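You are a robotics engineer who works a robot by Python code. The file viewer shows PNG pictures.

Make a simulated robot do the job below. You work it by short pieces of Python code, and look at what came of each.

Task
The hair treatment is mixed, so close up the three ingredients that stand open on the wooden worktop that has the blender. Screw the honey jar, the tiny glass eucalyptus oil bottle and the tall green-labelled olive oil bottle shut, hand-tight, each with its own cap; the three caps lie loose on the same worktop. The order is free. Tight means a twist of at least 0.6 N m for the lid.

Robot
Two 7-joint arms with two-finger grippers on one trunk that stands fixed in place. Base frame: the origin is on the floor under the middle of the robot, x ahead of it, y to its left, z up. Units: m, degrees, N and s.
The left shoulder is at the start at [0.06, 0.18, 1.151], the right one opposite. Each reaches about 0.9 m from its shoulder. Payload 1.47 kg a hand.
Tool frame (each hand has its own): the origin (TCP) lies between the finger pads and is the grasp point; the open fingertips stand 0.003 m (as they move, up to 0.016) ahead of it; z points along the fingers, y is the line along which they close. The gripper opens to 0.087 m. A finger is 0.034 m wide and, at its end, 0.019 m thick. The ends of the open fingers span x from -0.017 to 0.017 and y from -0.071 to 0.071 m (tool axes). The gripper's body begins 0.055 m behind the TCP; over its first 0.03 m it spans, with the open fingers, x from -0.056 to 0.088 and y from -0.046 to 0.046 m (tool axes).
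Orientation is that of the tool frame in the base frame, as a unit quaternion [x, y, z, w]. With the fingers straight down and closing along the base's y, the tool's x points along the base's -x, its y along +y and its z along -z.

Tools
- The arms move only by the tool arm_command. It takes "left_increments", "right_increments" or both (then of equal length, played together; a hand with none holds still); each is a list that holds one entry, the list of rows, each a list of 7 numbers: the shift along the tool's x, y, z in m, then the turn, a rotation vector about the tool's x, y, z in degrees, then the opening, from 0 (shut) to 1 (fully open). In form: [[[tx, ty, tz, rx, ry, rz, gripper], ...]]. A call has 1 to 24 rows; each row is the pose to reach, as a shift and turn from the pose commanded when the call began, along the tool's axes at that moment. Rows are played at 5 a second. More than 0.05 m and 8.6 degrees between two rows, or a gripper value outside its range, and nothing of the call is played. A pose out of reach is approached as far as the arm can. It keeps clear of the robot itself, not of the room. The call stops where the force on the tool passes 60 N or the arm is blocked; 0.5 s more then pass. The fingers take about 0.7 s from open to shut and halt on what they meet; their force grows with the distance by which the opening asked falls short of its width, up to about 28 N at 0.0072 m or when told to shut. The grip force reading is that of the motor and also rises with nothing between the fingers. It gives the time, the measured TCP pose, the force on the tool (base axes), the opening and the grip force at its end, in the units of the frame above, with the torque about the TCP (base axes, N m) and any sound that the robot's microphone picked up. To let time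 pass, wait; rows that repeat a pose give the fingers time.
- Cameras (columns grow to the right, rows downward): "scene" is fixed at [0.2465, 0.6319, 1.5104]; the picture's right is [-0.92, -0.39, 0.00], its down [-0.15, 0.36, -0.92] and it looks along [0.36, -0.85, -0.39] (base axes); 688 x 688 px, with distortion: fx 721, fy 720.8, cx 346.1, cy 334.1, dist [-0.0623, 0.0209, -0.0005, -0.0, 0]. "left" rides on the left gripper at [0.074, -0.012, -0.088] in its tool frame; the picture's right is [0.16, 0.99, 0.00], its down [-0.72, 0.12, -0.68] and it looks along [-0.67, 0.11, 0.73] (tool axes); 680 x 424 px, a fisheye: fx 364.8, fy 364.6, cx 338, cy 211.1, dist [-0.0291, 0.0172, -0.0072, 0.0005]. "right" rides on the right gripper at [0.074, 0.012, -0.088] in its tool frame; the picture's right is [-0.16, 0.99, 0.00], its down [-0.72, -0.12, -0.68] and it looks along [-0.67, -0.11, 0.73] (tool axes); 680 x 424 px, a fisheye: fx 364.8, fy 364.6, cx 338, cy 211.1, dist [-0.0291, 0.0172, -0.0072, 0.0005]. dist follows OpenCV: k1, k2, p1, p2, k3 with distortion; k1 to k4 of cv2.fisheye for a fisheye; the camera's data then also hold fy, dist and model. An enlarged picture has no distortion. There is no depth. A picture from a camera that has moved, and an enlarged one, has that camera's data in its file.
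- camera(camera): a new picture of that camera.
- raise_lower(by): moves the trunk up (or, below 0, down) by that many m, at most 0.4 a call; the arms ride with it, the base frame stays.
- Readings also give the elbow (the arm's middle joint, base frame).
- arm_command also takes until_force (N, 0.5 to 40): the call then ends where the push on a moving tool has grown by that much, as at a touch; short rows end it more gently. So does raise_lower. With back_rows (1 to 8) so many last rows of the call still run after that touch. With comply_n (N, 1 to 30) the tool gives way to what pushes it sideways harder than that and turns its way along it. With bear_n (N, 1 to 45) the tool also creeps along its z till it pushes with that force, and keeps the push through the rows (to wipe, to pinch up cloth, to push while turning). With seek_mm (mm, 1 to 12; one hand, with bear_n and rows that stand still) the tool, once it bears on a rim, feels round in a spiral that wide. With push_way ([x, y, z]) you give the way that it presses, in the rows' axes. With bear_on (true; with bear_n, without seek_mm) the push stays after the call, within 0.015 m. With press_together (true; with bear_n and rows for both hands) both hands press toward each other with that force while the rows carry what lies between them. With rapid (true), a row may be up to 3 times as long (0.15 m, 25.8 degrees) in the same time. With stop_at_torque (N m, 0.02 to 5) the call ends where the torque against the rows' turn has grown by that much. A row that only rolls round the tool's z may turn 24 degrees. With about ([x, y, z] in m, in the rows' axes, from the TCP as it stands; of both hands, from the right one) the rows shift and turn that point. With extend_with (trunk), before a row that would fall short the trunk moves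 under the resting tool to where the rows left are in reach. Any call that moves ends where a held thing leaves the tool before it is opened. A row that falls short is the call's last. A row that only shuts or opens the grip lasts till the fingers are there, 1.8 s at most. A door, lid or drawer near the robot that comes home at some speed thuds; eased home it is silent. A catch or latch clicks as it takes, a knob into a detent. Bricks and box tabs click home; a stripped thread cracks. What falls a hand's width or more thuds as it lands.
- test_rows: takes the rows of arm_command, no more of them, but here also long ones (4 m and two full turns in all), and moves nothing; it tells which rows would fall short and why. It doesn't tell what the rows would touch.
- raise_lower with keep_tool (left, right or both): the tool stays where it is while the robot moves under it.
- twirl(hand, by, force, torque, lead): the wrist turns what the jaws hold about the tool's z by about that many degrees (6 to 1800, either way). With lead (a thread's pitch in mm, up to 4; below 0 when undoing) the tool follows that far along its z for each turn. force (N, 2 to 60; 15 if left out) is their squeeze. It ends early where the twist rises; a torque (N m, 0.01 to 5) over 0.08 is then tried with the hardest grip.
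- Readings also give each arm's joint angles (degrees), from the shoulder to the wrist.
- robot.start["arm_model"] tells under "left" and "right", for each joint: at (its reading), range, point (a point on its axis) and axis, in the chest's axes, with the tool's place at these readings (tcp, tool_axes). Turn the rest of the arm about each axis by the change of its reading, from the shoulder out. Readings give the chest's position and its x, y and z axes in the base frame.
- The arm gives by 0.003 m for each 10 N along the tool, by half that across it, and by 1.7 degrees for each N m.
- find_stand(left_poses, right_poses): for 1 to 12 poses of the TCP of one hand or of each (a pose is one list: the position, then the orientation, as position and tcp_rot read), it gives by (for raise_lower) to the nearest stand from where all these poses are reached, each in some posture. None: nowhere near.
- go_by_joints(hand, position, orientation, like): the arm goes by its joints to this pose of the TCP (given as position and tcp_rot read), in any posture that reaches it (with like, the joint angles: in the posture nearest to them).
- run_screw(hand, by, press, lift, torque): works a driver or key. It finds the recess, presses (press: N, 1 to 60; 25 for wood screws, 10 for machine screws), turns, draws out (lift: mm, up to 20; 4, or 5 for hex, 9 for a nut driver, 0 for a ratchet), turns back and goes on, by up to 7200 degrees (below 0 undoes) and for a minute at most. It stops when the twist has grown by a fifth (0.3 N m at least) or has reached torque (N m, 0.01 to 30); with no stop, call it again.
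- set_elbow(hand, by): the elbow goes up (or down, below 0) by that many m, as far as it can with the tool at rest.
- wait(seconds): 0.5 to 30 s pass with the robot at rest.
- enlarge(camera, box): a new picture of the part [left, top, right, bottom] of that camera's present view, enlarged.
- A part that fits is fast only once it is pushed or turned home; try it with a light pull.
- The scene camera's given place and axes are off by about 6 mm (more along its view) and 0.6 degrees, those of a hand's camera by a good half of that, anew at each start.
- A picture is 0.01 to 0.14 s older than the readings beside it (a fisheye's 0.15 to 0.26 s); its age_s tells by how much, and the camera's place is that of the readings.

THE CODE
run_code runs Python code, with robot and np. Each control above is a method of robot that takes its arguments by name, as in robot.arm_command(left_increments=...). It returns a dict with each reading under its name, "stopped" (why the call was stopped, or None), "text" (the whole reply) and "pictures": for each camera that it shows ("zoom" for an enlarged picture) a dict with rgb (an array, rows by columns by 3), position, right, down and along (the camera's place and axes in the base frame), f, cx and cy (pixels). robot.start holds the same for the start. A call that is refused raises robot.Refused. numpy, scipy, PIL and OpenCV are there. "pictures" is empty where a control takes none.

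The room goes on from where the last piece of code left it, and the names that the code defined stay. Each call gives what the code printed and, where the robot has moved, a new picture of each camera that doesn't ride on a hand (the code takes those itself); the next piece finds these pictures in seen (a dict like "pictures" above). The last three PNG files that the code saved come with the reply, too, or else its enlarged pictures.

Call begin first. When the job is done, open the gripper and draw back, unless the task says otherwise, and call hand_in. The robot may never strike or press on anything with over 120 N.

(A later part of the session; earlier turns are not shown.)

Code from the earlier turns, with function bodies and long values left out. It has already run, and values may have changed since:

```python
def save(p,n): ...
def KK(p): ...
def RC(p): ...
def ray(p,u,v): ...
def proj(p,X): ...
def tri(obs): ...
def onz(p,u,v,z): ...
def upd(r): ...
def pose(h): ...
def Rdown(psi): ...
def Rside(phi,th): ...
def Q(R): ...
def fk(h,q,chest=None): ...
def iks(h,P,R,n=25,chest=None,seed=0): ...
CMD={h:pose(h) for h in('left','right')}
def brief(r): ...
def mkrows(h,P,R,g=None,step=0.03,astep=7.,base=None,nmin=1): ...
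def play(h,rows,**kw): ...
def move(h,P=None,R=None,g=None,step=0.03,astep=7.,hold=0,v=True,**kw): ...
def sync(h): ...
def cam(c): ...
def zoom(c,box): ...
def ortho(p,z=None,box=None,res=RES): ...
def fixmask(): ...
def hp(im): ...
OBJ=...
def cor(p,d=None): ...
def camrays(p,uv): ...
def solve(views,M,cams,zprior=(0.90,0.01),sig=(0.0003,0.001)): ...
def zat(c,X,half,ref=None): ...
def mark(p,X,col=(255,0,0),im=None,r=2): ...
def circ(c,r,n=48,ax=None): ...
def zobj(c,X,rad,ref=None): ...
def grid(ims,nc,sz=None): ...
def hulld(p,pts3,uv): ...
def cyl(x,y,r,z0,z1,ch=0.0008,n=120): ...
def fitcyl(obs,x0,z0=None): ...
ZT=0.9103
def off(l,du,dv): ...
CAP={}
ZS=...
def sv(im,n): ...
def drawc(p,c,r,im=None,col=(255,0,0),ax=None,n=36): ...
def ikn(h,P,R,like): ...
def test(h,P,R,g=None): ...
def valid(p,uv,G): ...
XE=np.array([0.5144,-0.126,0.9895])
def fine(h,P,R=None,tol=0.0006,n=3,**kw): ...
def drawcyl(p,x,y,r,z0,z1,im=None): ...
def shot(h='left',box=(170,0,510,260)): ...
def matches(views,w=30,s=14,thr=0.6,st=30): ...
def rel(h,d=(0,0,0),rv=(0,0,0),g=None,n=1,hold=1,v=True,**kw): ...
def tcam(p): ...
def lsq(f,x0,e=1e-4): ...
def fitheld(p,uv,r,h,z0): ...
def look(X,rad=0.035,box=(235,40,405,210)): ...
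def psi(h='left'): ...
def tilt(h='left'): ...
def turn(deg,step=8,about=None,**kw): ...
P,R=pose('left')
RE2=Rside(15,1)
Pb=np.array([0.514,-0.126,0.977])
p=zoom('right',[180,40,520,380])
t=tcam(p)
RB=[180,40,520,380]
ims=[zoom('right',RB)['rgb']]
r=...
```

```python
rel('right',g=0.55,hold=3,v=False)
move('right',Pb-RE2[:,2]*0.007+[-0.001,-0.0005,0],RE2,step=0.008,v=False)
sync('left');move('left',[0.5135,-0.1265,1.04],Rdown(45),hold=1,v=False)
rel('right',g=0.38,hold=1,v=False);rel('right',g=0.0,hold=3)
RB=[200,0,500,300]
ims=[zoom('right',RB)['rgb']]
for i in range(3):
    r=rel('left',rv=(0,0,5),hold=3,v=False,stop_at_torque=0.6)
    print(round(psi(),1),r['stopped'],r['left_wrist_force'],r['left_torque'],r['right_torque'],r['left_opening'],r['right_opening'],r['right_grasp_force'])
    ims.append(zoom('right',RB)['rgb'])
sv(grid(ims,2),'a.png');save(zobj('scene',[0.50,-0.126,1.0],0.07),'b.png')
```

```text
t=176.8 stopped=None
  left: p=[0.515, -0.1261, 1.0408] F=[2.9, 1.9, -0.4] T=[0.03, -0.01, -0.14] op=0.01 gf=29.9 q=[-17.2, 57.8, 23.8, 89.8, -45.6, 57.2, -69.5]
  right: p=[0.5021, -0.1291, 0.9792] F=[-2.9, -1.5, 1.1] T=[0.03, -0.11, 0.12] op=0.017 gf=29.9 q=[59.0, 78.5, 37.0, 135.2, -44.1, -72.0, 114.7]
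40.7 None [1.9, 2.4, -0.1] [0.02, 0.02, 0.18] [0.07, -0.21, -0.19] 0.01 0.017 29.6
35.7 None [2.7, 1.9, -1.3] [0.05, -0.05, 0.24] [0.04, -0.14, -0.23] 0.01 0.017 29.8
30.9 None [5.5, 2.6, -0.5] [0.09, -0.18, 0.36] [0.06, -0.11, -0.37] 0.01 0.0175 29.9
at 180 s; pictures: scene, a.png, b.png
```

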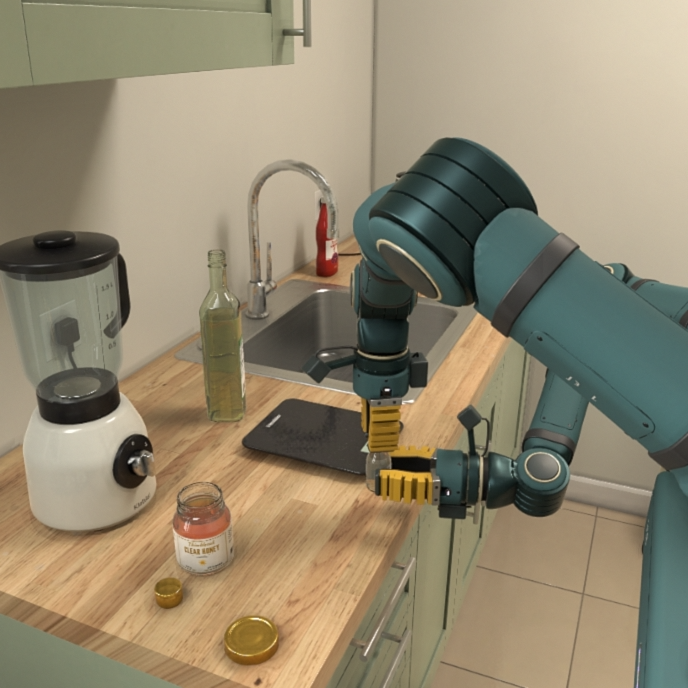

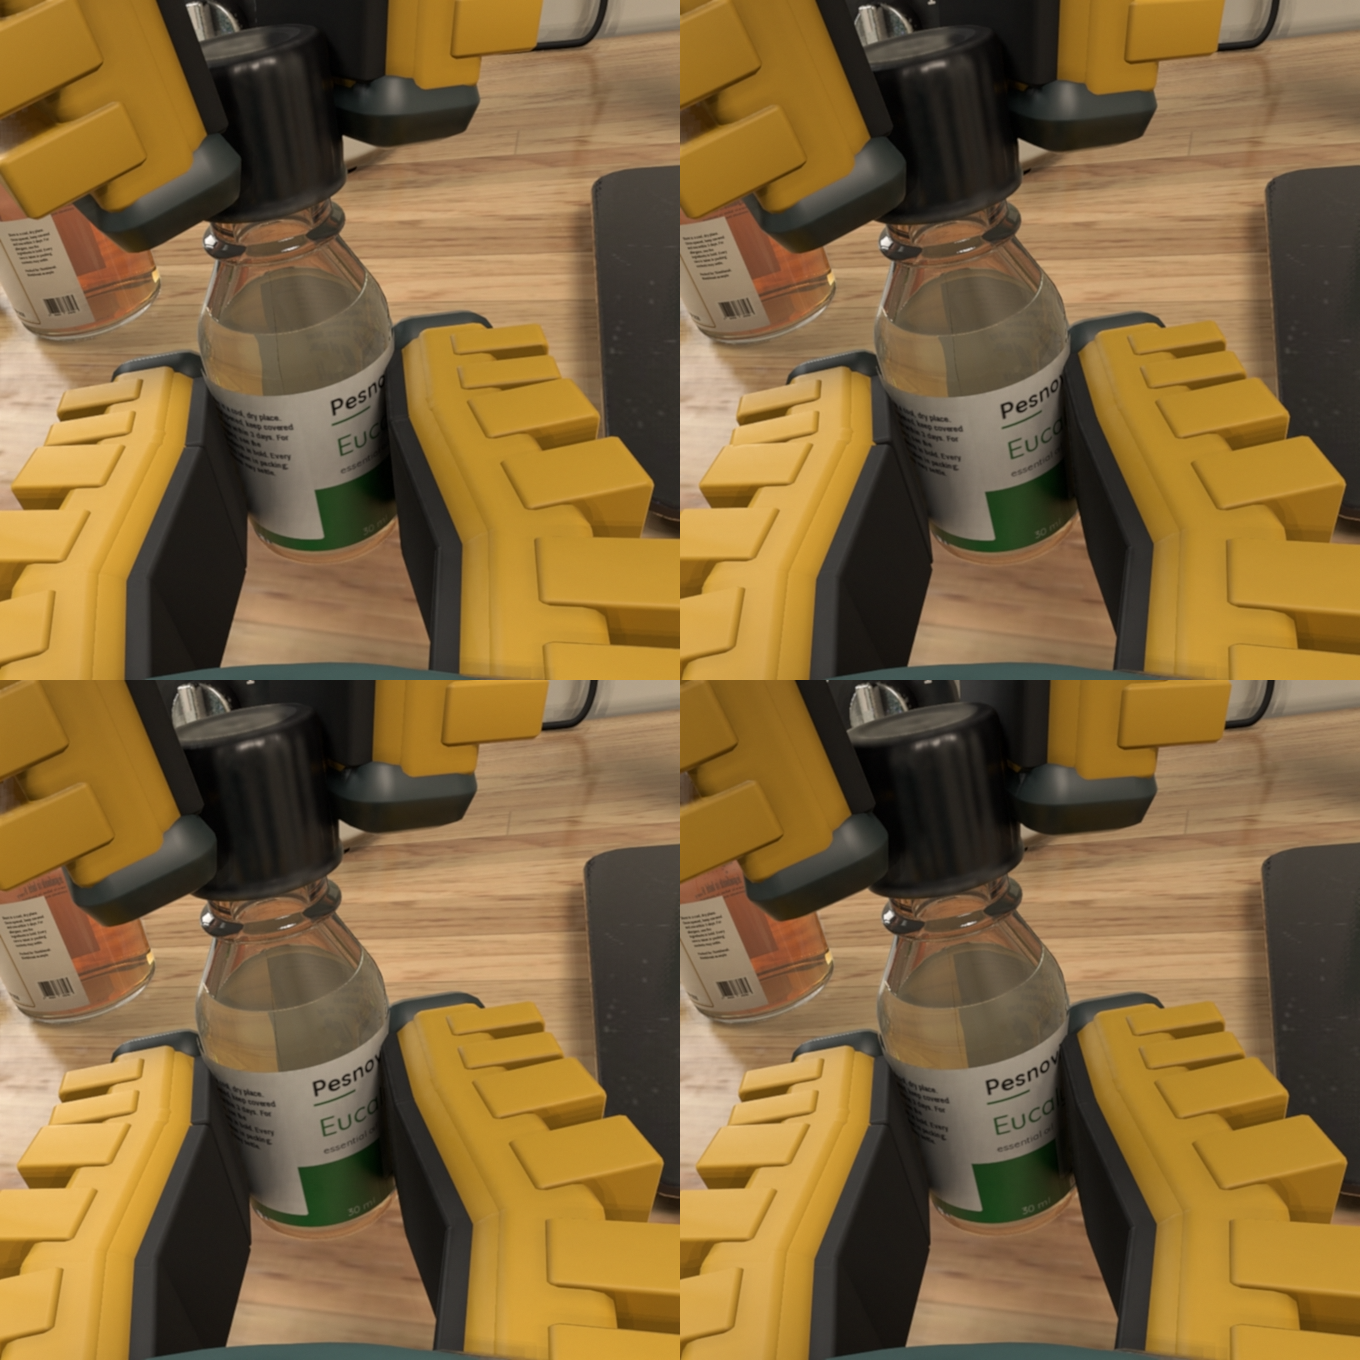

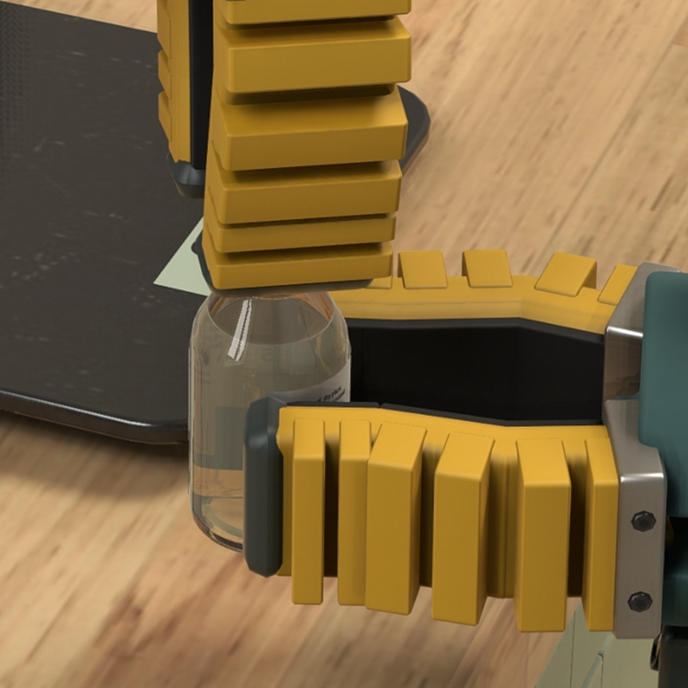

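```python
ims=[]
for i in range(6):
    r=rel('left',rv=(0,0,3.5),hold=3,v=False)
    print(round(psi(),1),r['stopped'],r['left_wrist_force'],r['left_torque'],r['right_torque'],r['left_opening'],r['right_opening'],r['right_grasp_force'],[l for l in r['text'].split('\n') if 'sound' in l])
    ims.append(zoom('right',RB)['rgb'])
    if r['left_torque'][2]>0.65 or r['left_torque'][2]<0.2 or np.linalg.norm(r['left_wrist_force'])>12 or r['stopped']: break
sv(grid(ims,3),'a.png');save(zobj('scene',[0.50,-0.126,1.0],0.07),'b.png')
```

```text
27.2 None [5.5, 2.1, -1.3] [0.11, -0.25, 0.27] [0.03, -0.15, -0.28] 0.01 0.0155 30.1 []
23.3 None [7.2, 2.0, -1.7] [0.1, -0.3, 0.09] [0.06, -0.12, -0.09] 0.01 0.0112 29.7 []
at 181 s; pictures: scene, a.png, b.png
```

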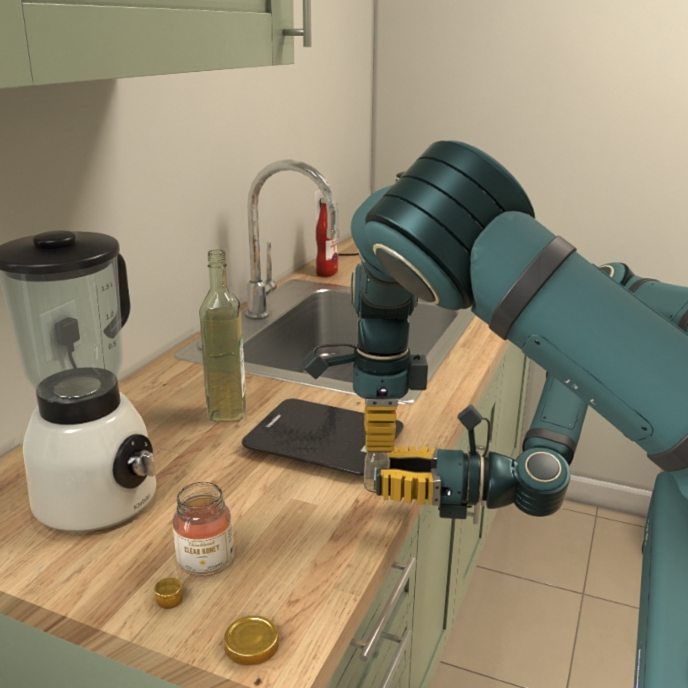

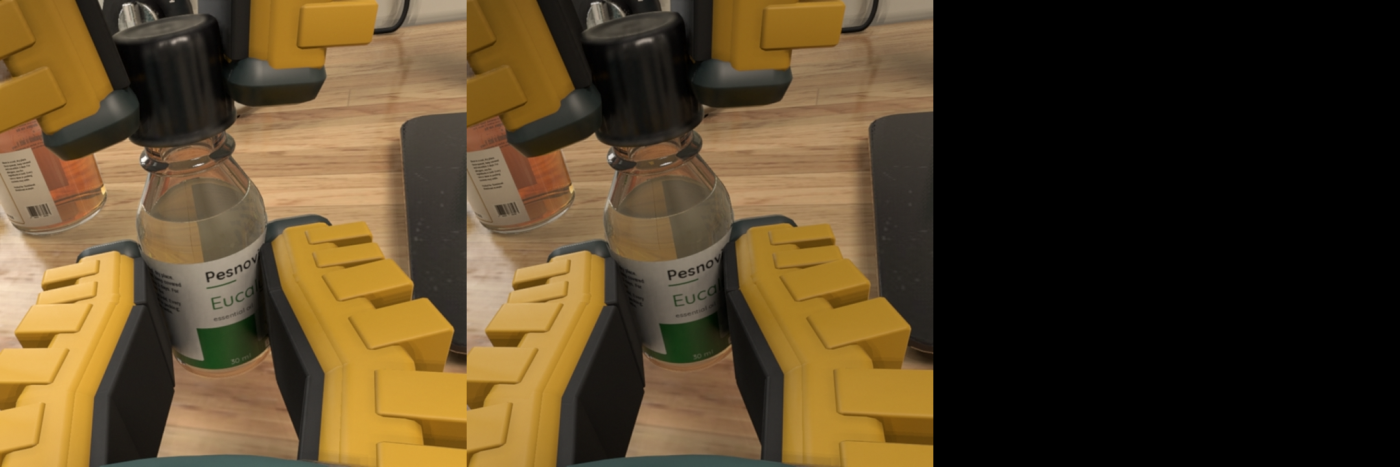

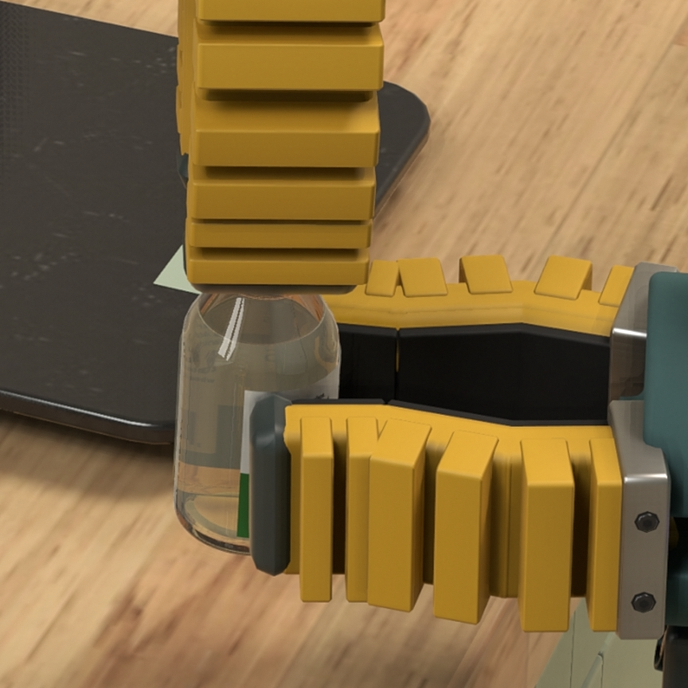

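```python
rel('right',g=0.55,hold=3)
sync('left');move('left',[0.5135,-0.1265,1.04],Rdown(50),hold=1,v=False)
upd(robot.wait(seconds=0.5));Pl=pose('left')[0];print(Pl,pose('right')[0],(Pl-pose('right')[0])@RE2)
sync('right');move('right',np.array([Pl[0],Pl[1],0.977])-RE2[:,2]*0.004,RE2,step=0.008,v=False,hold=1);upd(robot.wait(seconds=0.5))
print((Pl-pose('right')[0])@RE2)
p=zoom('right',RB);t=tcam(p);im=drawc(t,[0.038,0,0.004],0.0105,ax=np.eye(3)[:,[1,2,0]]);im=drawc(t,[-0.02,0,0.004],0.015,im,ax=np.eye(3)[:,[1,2,0]])
sv(im,'a.png');save(zobj('scene',[0.50,-0.126,1.0],0.07),'b.png')
```

```text
t=184.0 stopped=None
  left: p=[0.5144, -0.1259, 1.0418] F=[-0.6, -0.4, -0.2] T=[-0.02, 0.02, 0.01] op=0.01 gf=30.3 q=[-14.6, 58.8, 27.9, 89.8, -48.9, 59.1, -89.5]
  right: p=[0.4974, -0.13, 0.9795] F=[0.4, -0.3, -0.7] T=[-0.01, 0.02, 0.0] op=0.0489 gf=4.0 q=[59.3, 78.7, 36.9, 135.9, -43.8, -72.9, 114.1]
[ 0.5144 -0.1281  1.0397] [ 0.4974 -0.13    0.9795] [0.0605 0.0026 0.0159]
[ 0.0635 -0.0015 -0.0012]
at 187 s; pictures: scene, a.png, b.png
```

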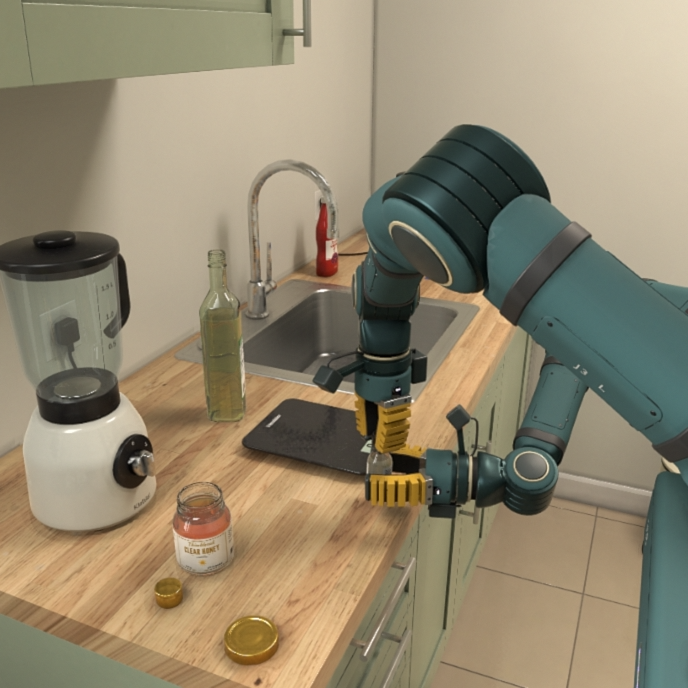

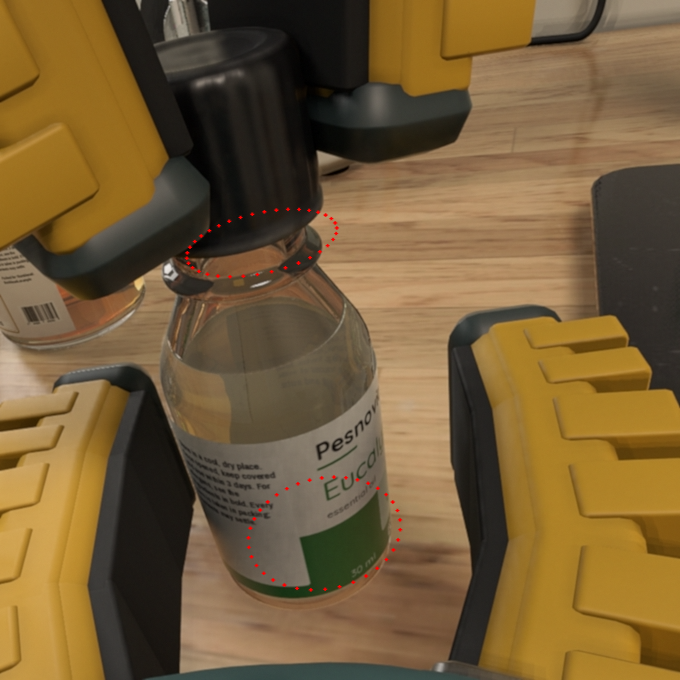

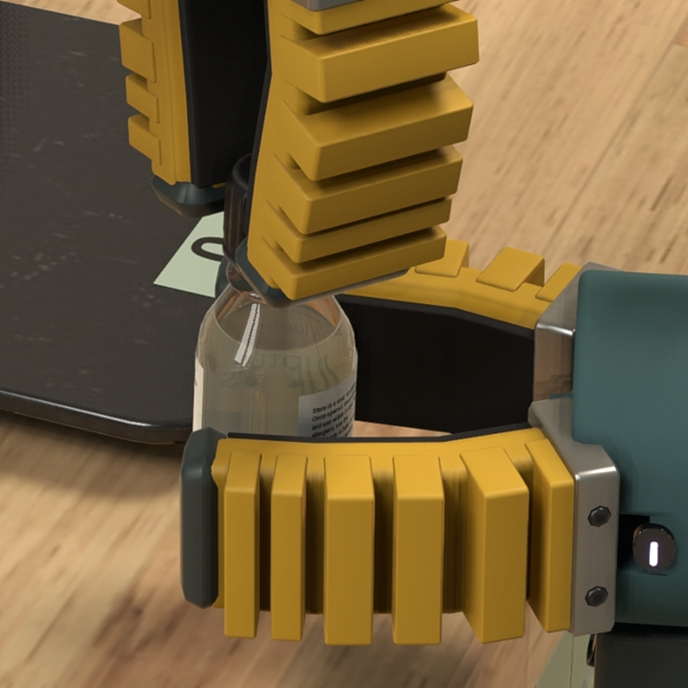

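```python
rel('right',(0,-0.002,-0.0045),v=False)
rel('right',g=0.38,hold=1,v=False);rel('right',g=0.0,hold=3)
ims=[zoom('right',RB)['rgb']]
for i in range(8):
    r=rel('left',rv=(0,0,4),hold=2,v=False)
    print(round(psi(),1),r['stopped'],r['left_wrist_force'],r['left_torque'],r['right_torque'],r['left_opening'],r['right_opening'],r['right_grasp_force'],[l for l in r['text'].split('\n') if 'sound' in l])
    ims.append(zoom('right',RB)['rgb'])
    if r['left_torque'][2]>0.65 or (i>3 and r['left_torque'][2]<0.2) or np.linalg.norm(r['left_wrist_force'])>12 or r['stopped']: break
sv(grid(ims,3),'a.png');save(zobj('scene',[0.50,-0.126,1.0],0.07),'b.png')
```

```text
t=190.0 stopped=None
  left: p=[0.5151, -0.1262, 1.0392] F=[3.2, 0.0, -1.2] T=[-0.01, -0.08, 0.2] op=0.01 gf=30.1 q=[-18.3, 57.5, 22.2, 89.9, -44.5, 56.1, -64.7]
  right: p=[0.5102, -0.128, 0.9766] F=[-2.5, 0.2, 0.6] T=[0.07, -0.07, -0.22] op=0.024 gf=29.9 q=[58.6, 79.2, 37.5, 133.8, -43.8, -71.4, 115.0]
46.9 None [3.8, 0.4, -0.3] [0.01, -0.14, 0.38] [0.01, -0.07, -0.36] 0.01 0.0256 29.9 []
42.9 None [2.9, 1.8, -1.9] [0.01, -0.09, 0.35] [0.1, -0.09, -0.38] 0.01 0.0279 30.3 []
38.3 None [1.1, 1.3, -0.7] [0.0, -0.15, 0.33] [-0.01, 0.07, -0.27] 0.01 0.029 29.8 []
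34.2 None [3.6, 1.6, -1.2] [0.1, -0.2, 0.21] [0.06, -0.05, -0.21] 0.01 0.0256 29.9 []
30.7 None [3.6, 2.6, -0.7] [0.11, -0.21, 0.26] [0.04, 0.04, -0.26] 0.01 0.0298 29.0 []
26.5 None [1.6, 0.8, 0.1] [0.02, -0.17, 0.38] [0.01, 0.03, -0.39] 0.01 0.0298 28.7 []
22.3 None [-1.0, 0.2, -1.1] [-0.01, -0.05, 0.54] [0.05, 0.11, -0.57] 0.01 0.032 27.7 []
18.3 None [-2.0, 1.0, -0.9] [-0.01, 0.05, 0.62] [0.08, 0.06, -0.66] 0.01 0.0346 26.1 []
at 196 s; pictures: scene, a.png, b.png
```

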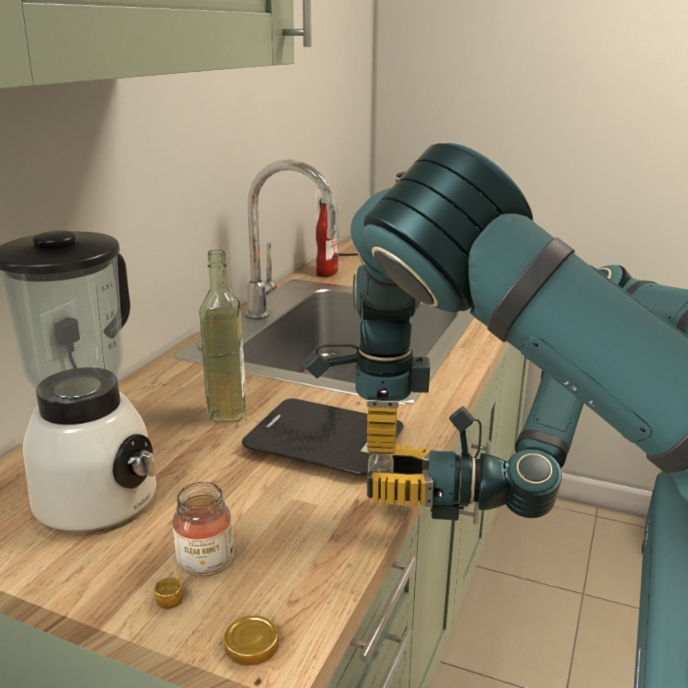

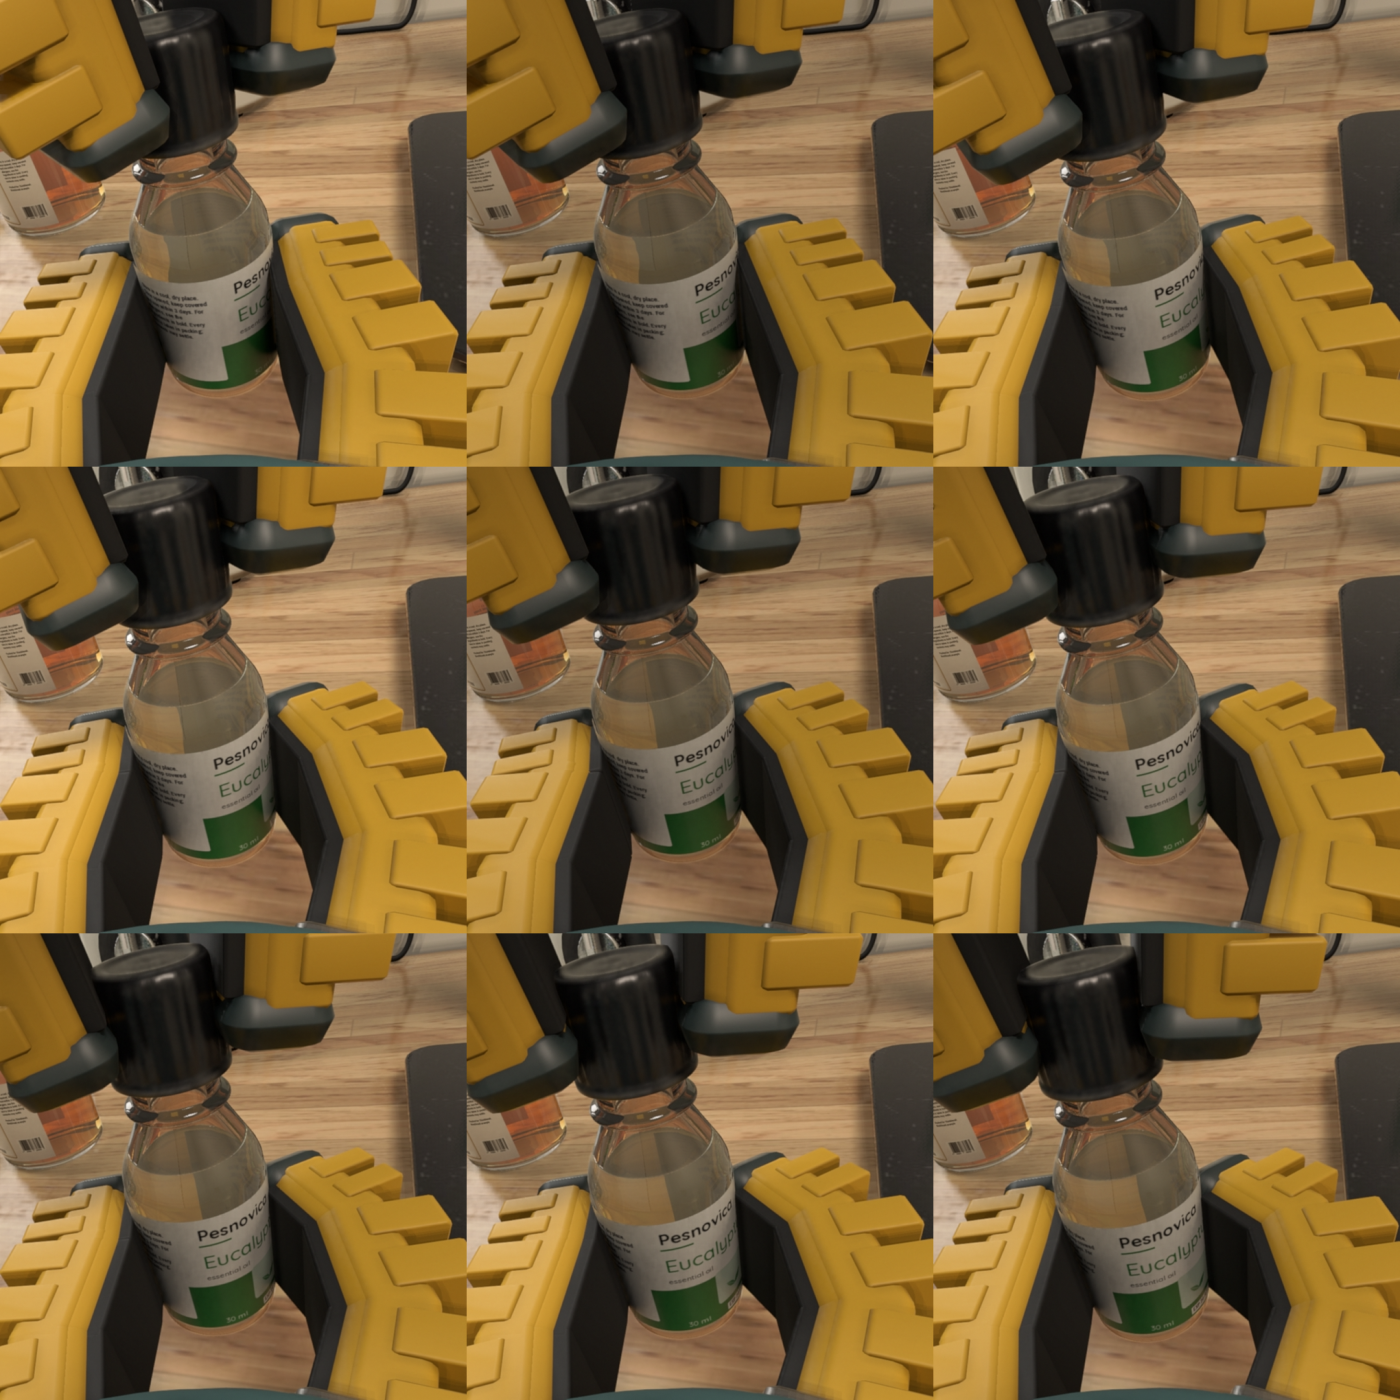

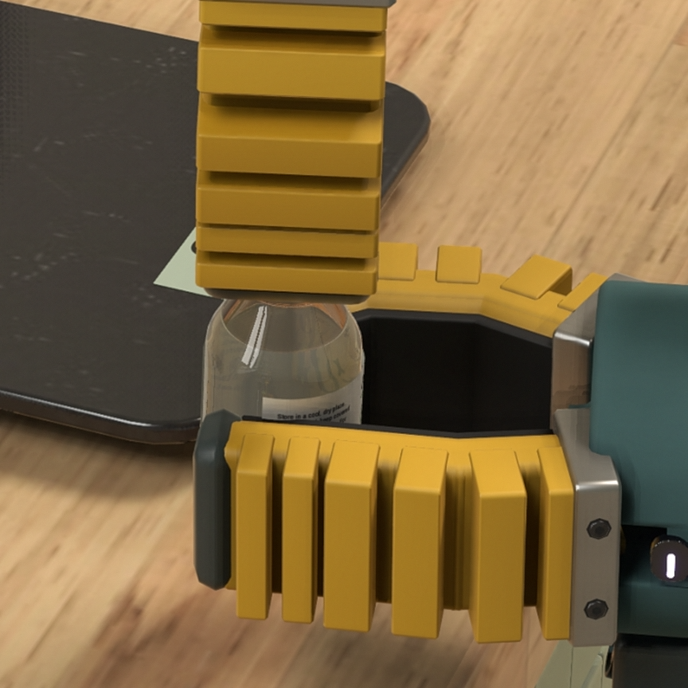

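```python
def tq(r): print(round(psi(),1),r['stopped'],r['left_wrist_force'],r['left_torque'],r['right_torque'],r['left_opening'],r['right_opening'],r['right_grasp_force'],[l for l in r['text'].split('\n') if 'sound' in l])
for i in range(2):
    r=rel('left',rv=(0,0,2.5),hold=2,v=False);tq(r)
    if r['left_torque'][2]>0.68: break
r=upd(robot.wait(seconds=1));tq(r)
save(zoom('right',RB),'a.png')
```

```text
15.3 None [4.3, 2.0, -1.8] [0.06, -0.15, 0.38] [0.06, -0.14, -0.38] 0.01 0.0279 29.7 []
12.7 None [5.3, 2.6, 0.0] [0.1, -0.23, 0.31] [0.03, -0.17, -0.3] 0.01 0.0238 29.8 []
12.7 None [6.0, 1.3, -1.4] [0.1, -0.21, 0.29] [0.06, -0.16, -0.3] 0.01 0.0232 30.1 []
at 198 s; pictures: scene, a.png
```

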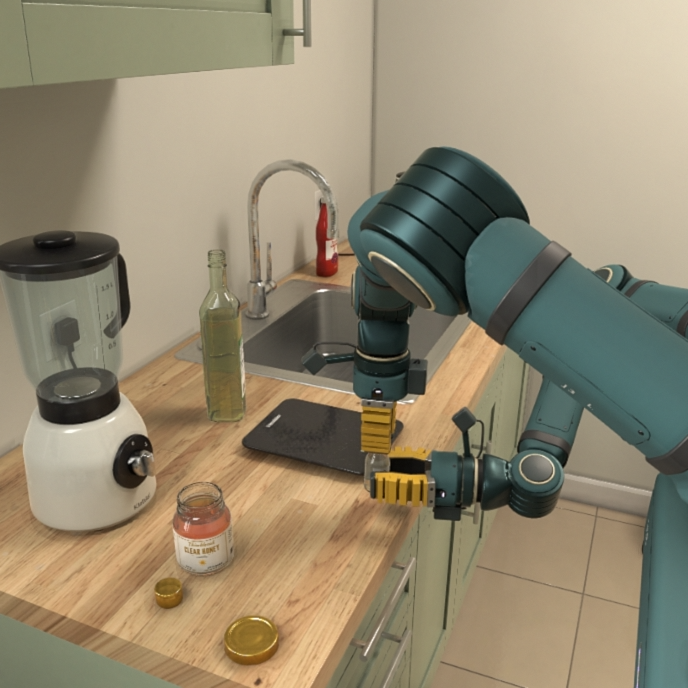

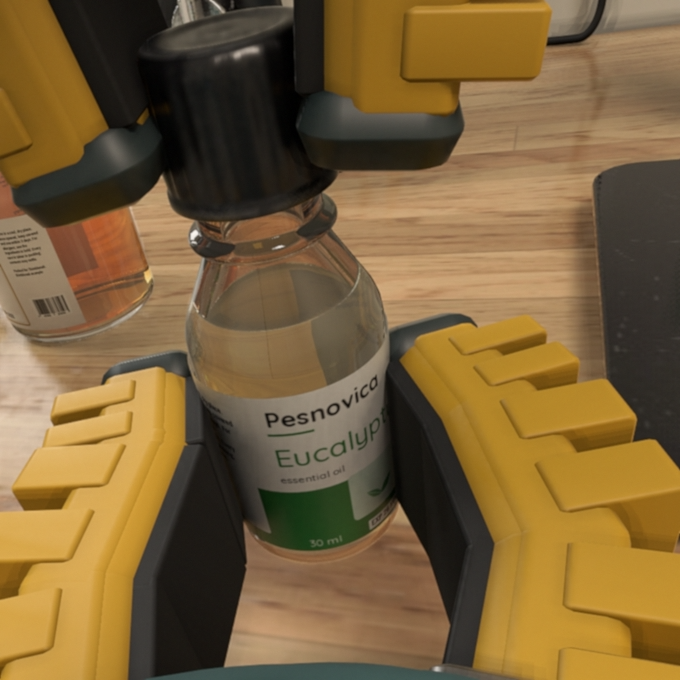

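```python
rel('right',g=0.7,hold=3,v=False)
upd(robot.wait(seconds=0.5));sync('left');sync('right')
move('left',[0.514,-0.126,1.04],Rdown(-22),hold=1,v=False)
save(zoom('right',RB),'b.png')
move('left',[0.550,-0.134,1.04],step=0.012,v=False)
move('left',[0.550,-0.134,1.005],step=0.012,v=False)
r=move('left',[0.550,-0.134,0.988],step=0.0015,until_force=3)
save(zobj('scene',[0.55,-0.134,0.955],0.06),'a.png')
```

```text
t=207.0 stopped=stopped in row 8 (left hand): the force on the tool changed by as much as was asked; the commanded pose now lies on the row's line, as far along as the tool got
  left: p=[0.5505, -0.1338, 0.996] F=[-0.9, -0.3, 0.5] T=[-0.01, 0.01, 0.01] op=0.01 gf=29.9 q=[-11.0, 68.6, 32.0, 80.4, -56.4, 62.4, -135.6]
  right: p=[0.5086, -0.129, 0.9741] F=[0.5, -0.7, -0.1] T=[-0.01, -0.02, 0.02] op=0.0618 gf=3.5 q=[58.8, 79.4, 37.3, 133.8, -44.3, -71.5, 115.1]
at 207 s; pictures: scene, b.png, a.png
```

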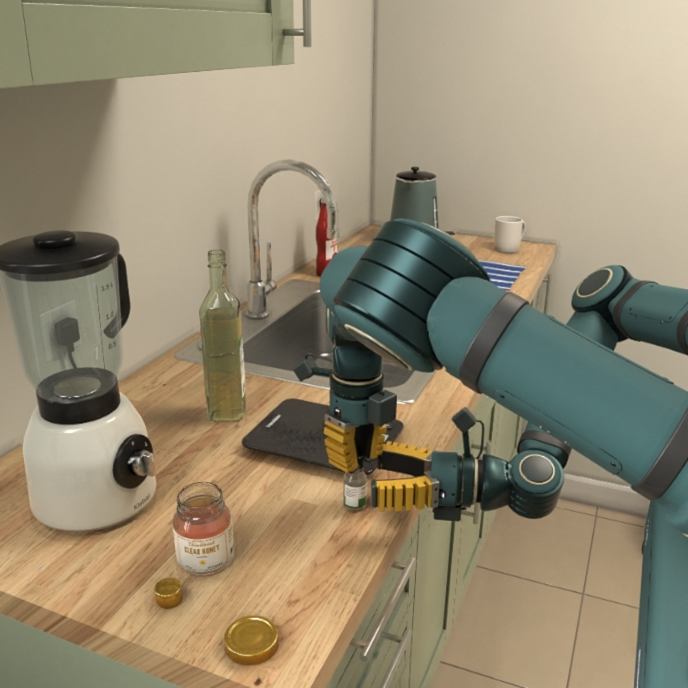

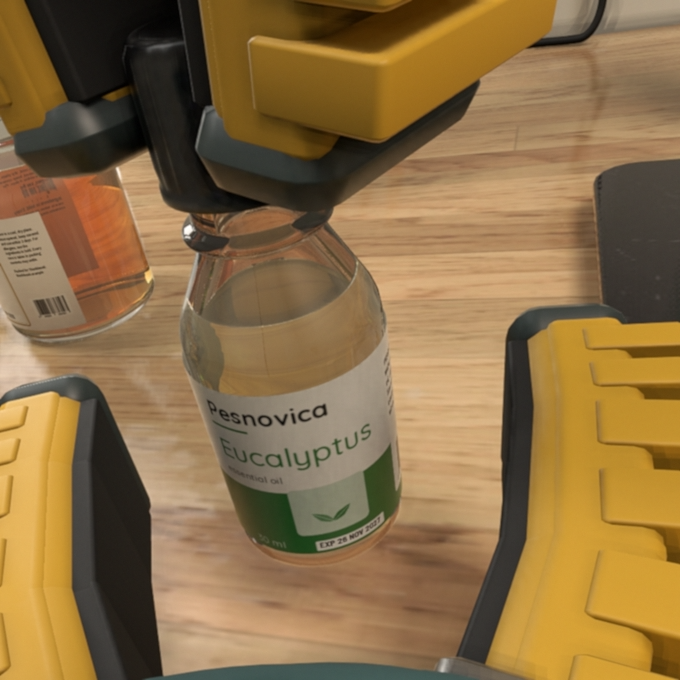

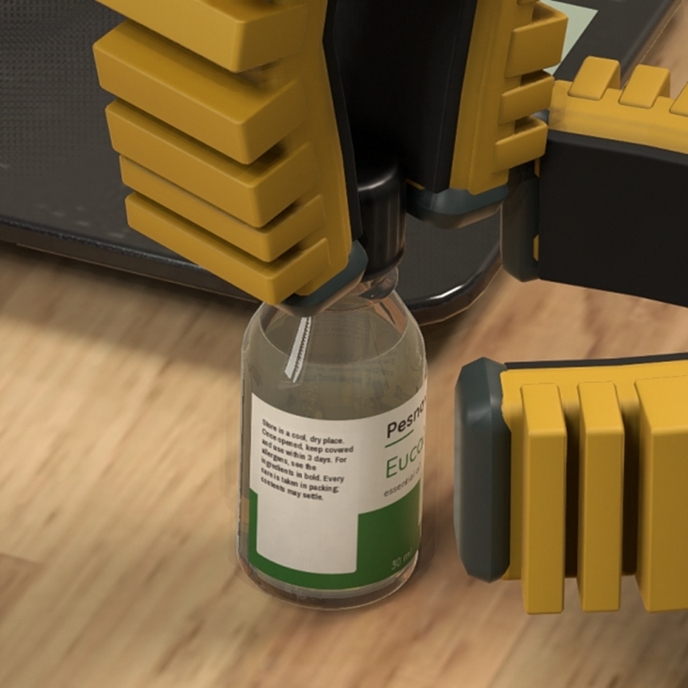

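```python
print(test('right',CMD['right'][0]-RE2[:,2]*0.03,RE2))
move('right',CMD['right'][0]-RE2[:,2]*0.03,RE2,step=0.01,v=False)
rel('left',g=0.26,hold=1,v=False);rel('left',g=0.45,hold=2,v=False)
move('left',CMD['left'][0]+[0,0,0.08],step=0.015,v=False)
move('left',[0.60,0.02,1.09],Rdown(100),g=0.9)
save(zobj('scene',[0.55,-0.134,0.955],0.055),'a.png')
save(zobj('right',[0.55,-0.134,0.965],0.04),'b.png')
```

```text
every row is in reach
t=215.9 stopped=None
  left: p=[0.6, 0.0214, 1.0891] F=[0.1, 0.1, 1.1] T=[0.0, -0.03, 0.01] op=0.0788 gf=1.1 q=[-10.4, 47.9, 11.9, 84.7, -32.6, 59.4, -41.5]
  right: p=[0.4793, -0.1364, 0.9746] F=[0.5, 0.2, 0.2] T=[-0.01, 0.01, -0.01] op=0.0618 gf=3.9 q=[61.8, 78.9, 35.1, 137.9, -47.4, -73.2, 113.9]
at 216 s; pictures: scene, a.png, b.png
```

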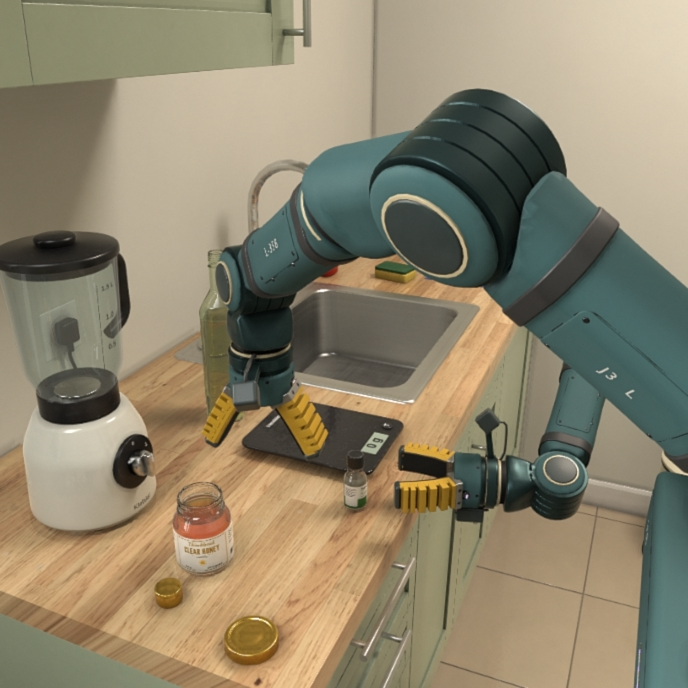

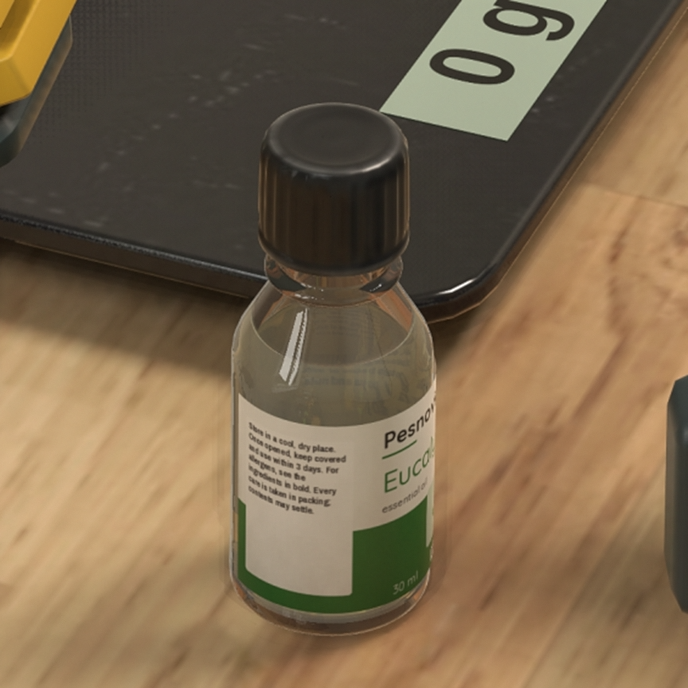

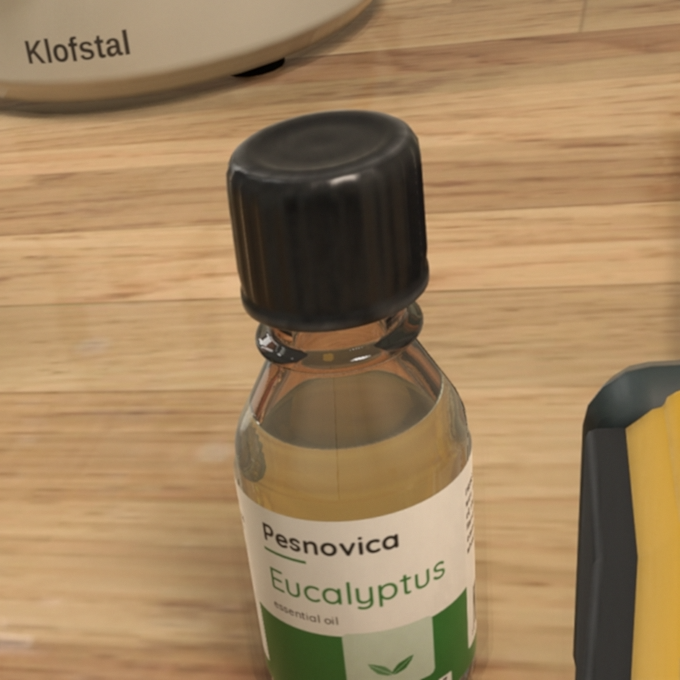

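```python
OBJ[-2]=((0.55,-0.134),0.022,0.088)
HV=[]
for P,ps in [([0.675,0.045,1.06],110),([0.675,0.04,1.06],180),([0.68,0.03,1.06],250)]:
    r=move('left',P,Rdown(ps),g=1,hold=1,v=False);print(r['stopped'],r['left_position'],r['left_joint angles']);upd(robot.wait(seconds=0.5))
    HV.append(zobj('left',[0.684,0.039,0.985],0.05))
sv(grid([p['rgb'] for p in HV[:2]],2),'a.png');save(HV[2],'b.png')
```

```text
None [0.6749, 0.0461, 1.0585] [-8.2, 59.4, 9.4, 64.4, -30.6, 65.1, -41.5]
None [0.6753, 0.0394, 1.0601] [-16.2, 59.3, -5.0, 64.1, -17.1, 62.5, 22.0]
None [0.6802, 0.0293, 1.0601] [-23.9, 62.4, -19.8, 61.2, -2.2, 62.7, 84.5]
at 223 s; pictures: scene, a.png, b.png
```

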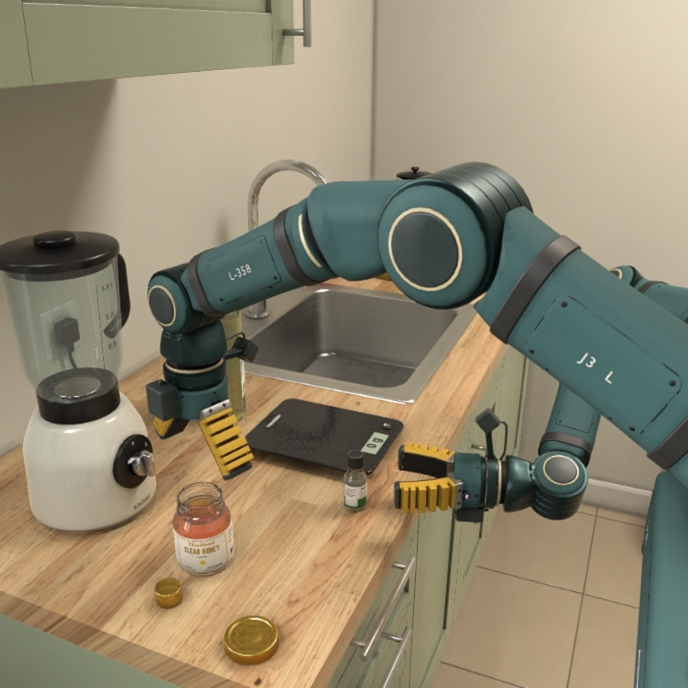

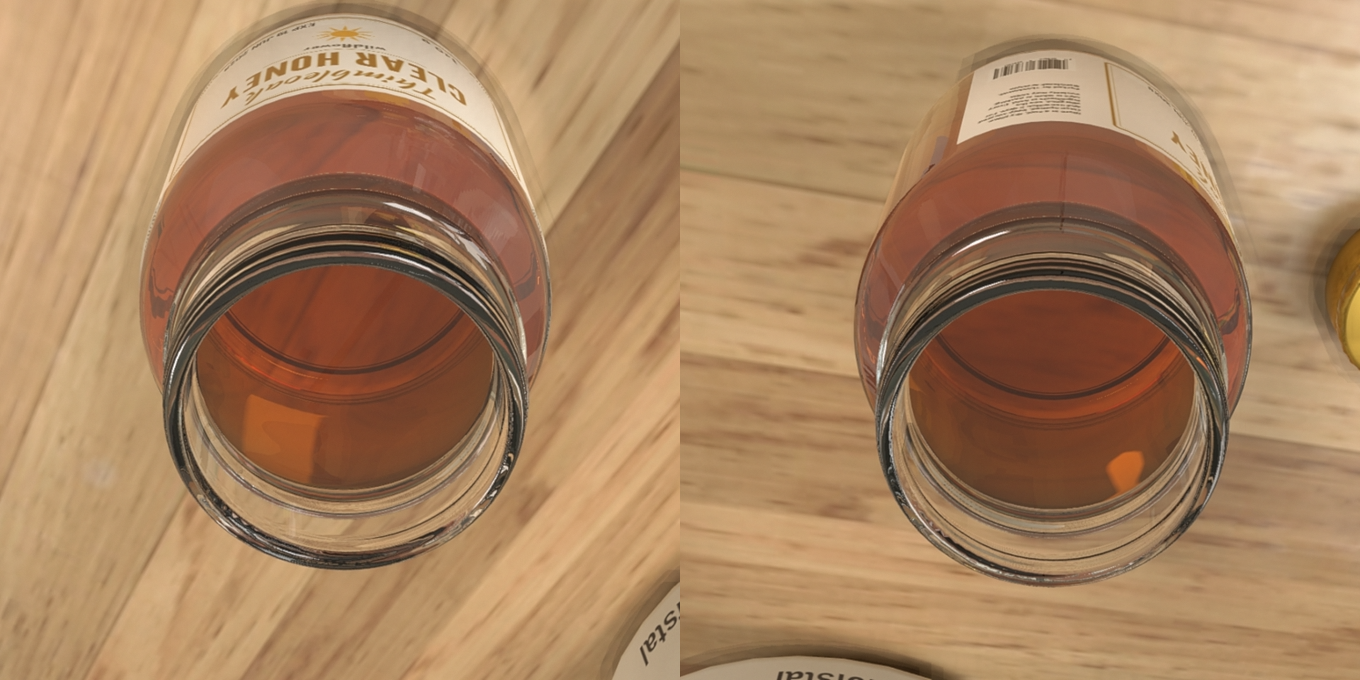

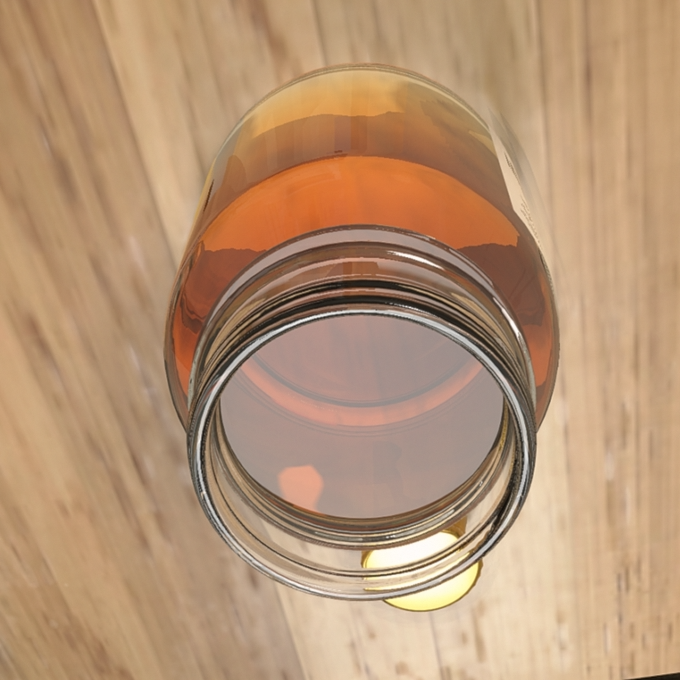

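```python
def fitcirc(obs,x0):
    f=lambda x: np.concatenate([hulld(p,circ(x[:3],x[3],180),uv)/p['f']*np.linalg.norm(p['position']-x[:3])*1000 for p,uv in obs])
    s=lsq(f,np.array(x0,float));print(s.x,'rms mm',np.sqrt((s.fun**2).mean()));return s.x
HC=fitcirc([(HV[0],[(165,410),(205,510),(345,570),(480,520),(524,410),(348,252)]),(HV[1],off([(878,430),(920,530),(1055,587),(1185,535),(1228,425),(1055,277)],680,0)),(HV[2],[(188,450),(228,548),(360,601),(490,552),(535,450),(360,303)]),(cor(ZS['honey']),[(201,180),(260,103),(355,83),(440,105),(468,155),(320,236)])],[0.684,0.039,1.0,0.026])
sv(grid([drawc(p,HC[:3],HC[3]) for p in HV+[cor(ZS['honey'])]],2),'a.png')
c=CAP['lid']
move('left',[0.60,0.10,1.08],Rdown(255),v=False);move('left',[c[0],c[1],1.03],v=False)
move('left',[c[0],c[1],0.945],Rdown(255),g=0.9,step=0.015,hold=1,until_force=4);upd(robot.wait(seconds=0.5))
HB=[190,20,490,320]
a=zoom('left',HB);t=tcam(a);z0=CMD['left'][0][2]-ZT
im=drawc(t,[0,0,z0],c[2],None,(0,255,0));im=drawc(t,[0,0,z0-0.0135],c[2]-0.0005,im);sv(im,'b.png')
```

```text
[0.6822 0.0427 1.0062 0.0264] rms mm 0.7961898314230937
t=229.7 stopped=None
  left: p=[0.56, 0.1426, 0.9426] F=[0.7, 0.5, 0.3] T=[0.01, 0.0, 0.02] op=0.0794 gf=1.4 q=[-17.6, 53.1, -21.8, 100.8, -5.1, 29.2, 83.2]
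  right: p=[0.4793, -0.1365, 0.9746] F=[1.3, -0.4, 0.2] T=[-0.02, 0.01, 0.01] op=0.0618 gf=3.3 q=[61.8, 79.0, 35.0, 137.8, -47.5, -73.2, 113.9]
at 230 s; pictures: scene, a.png, b.png
```

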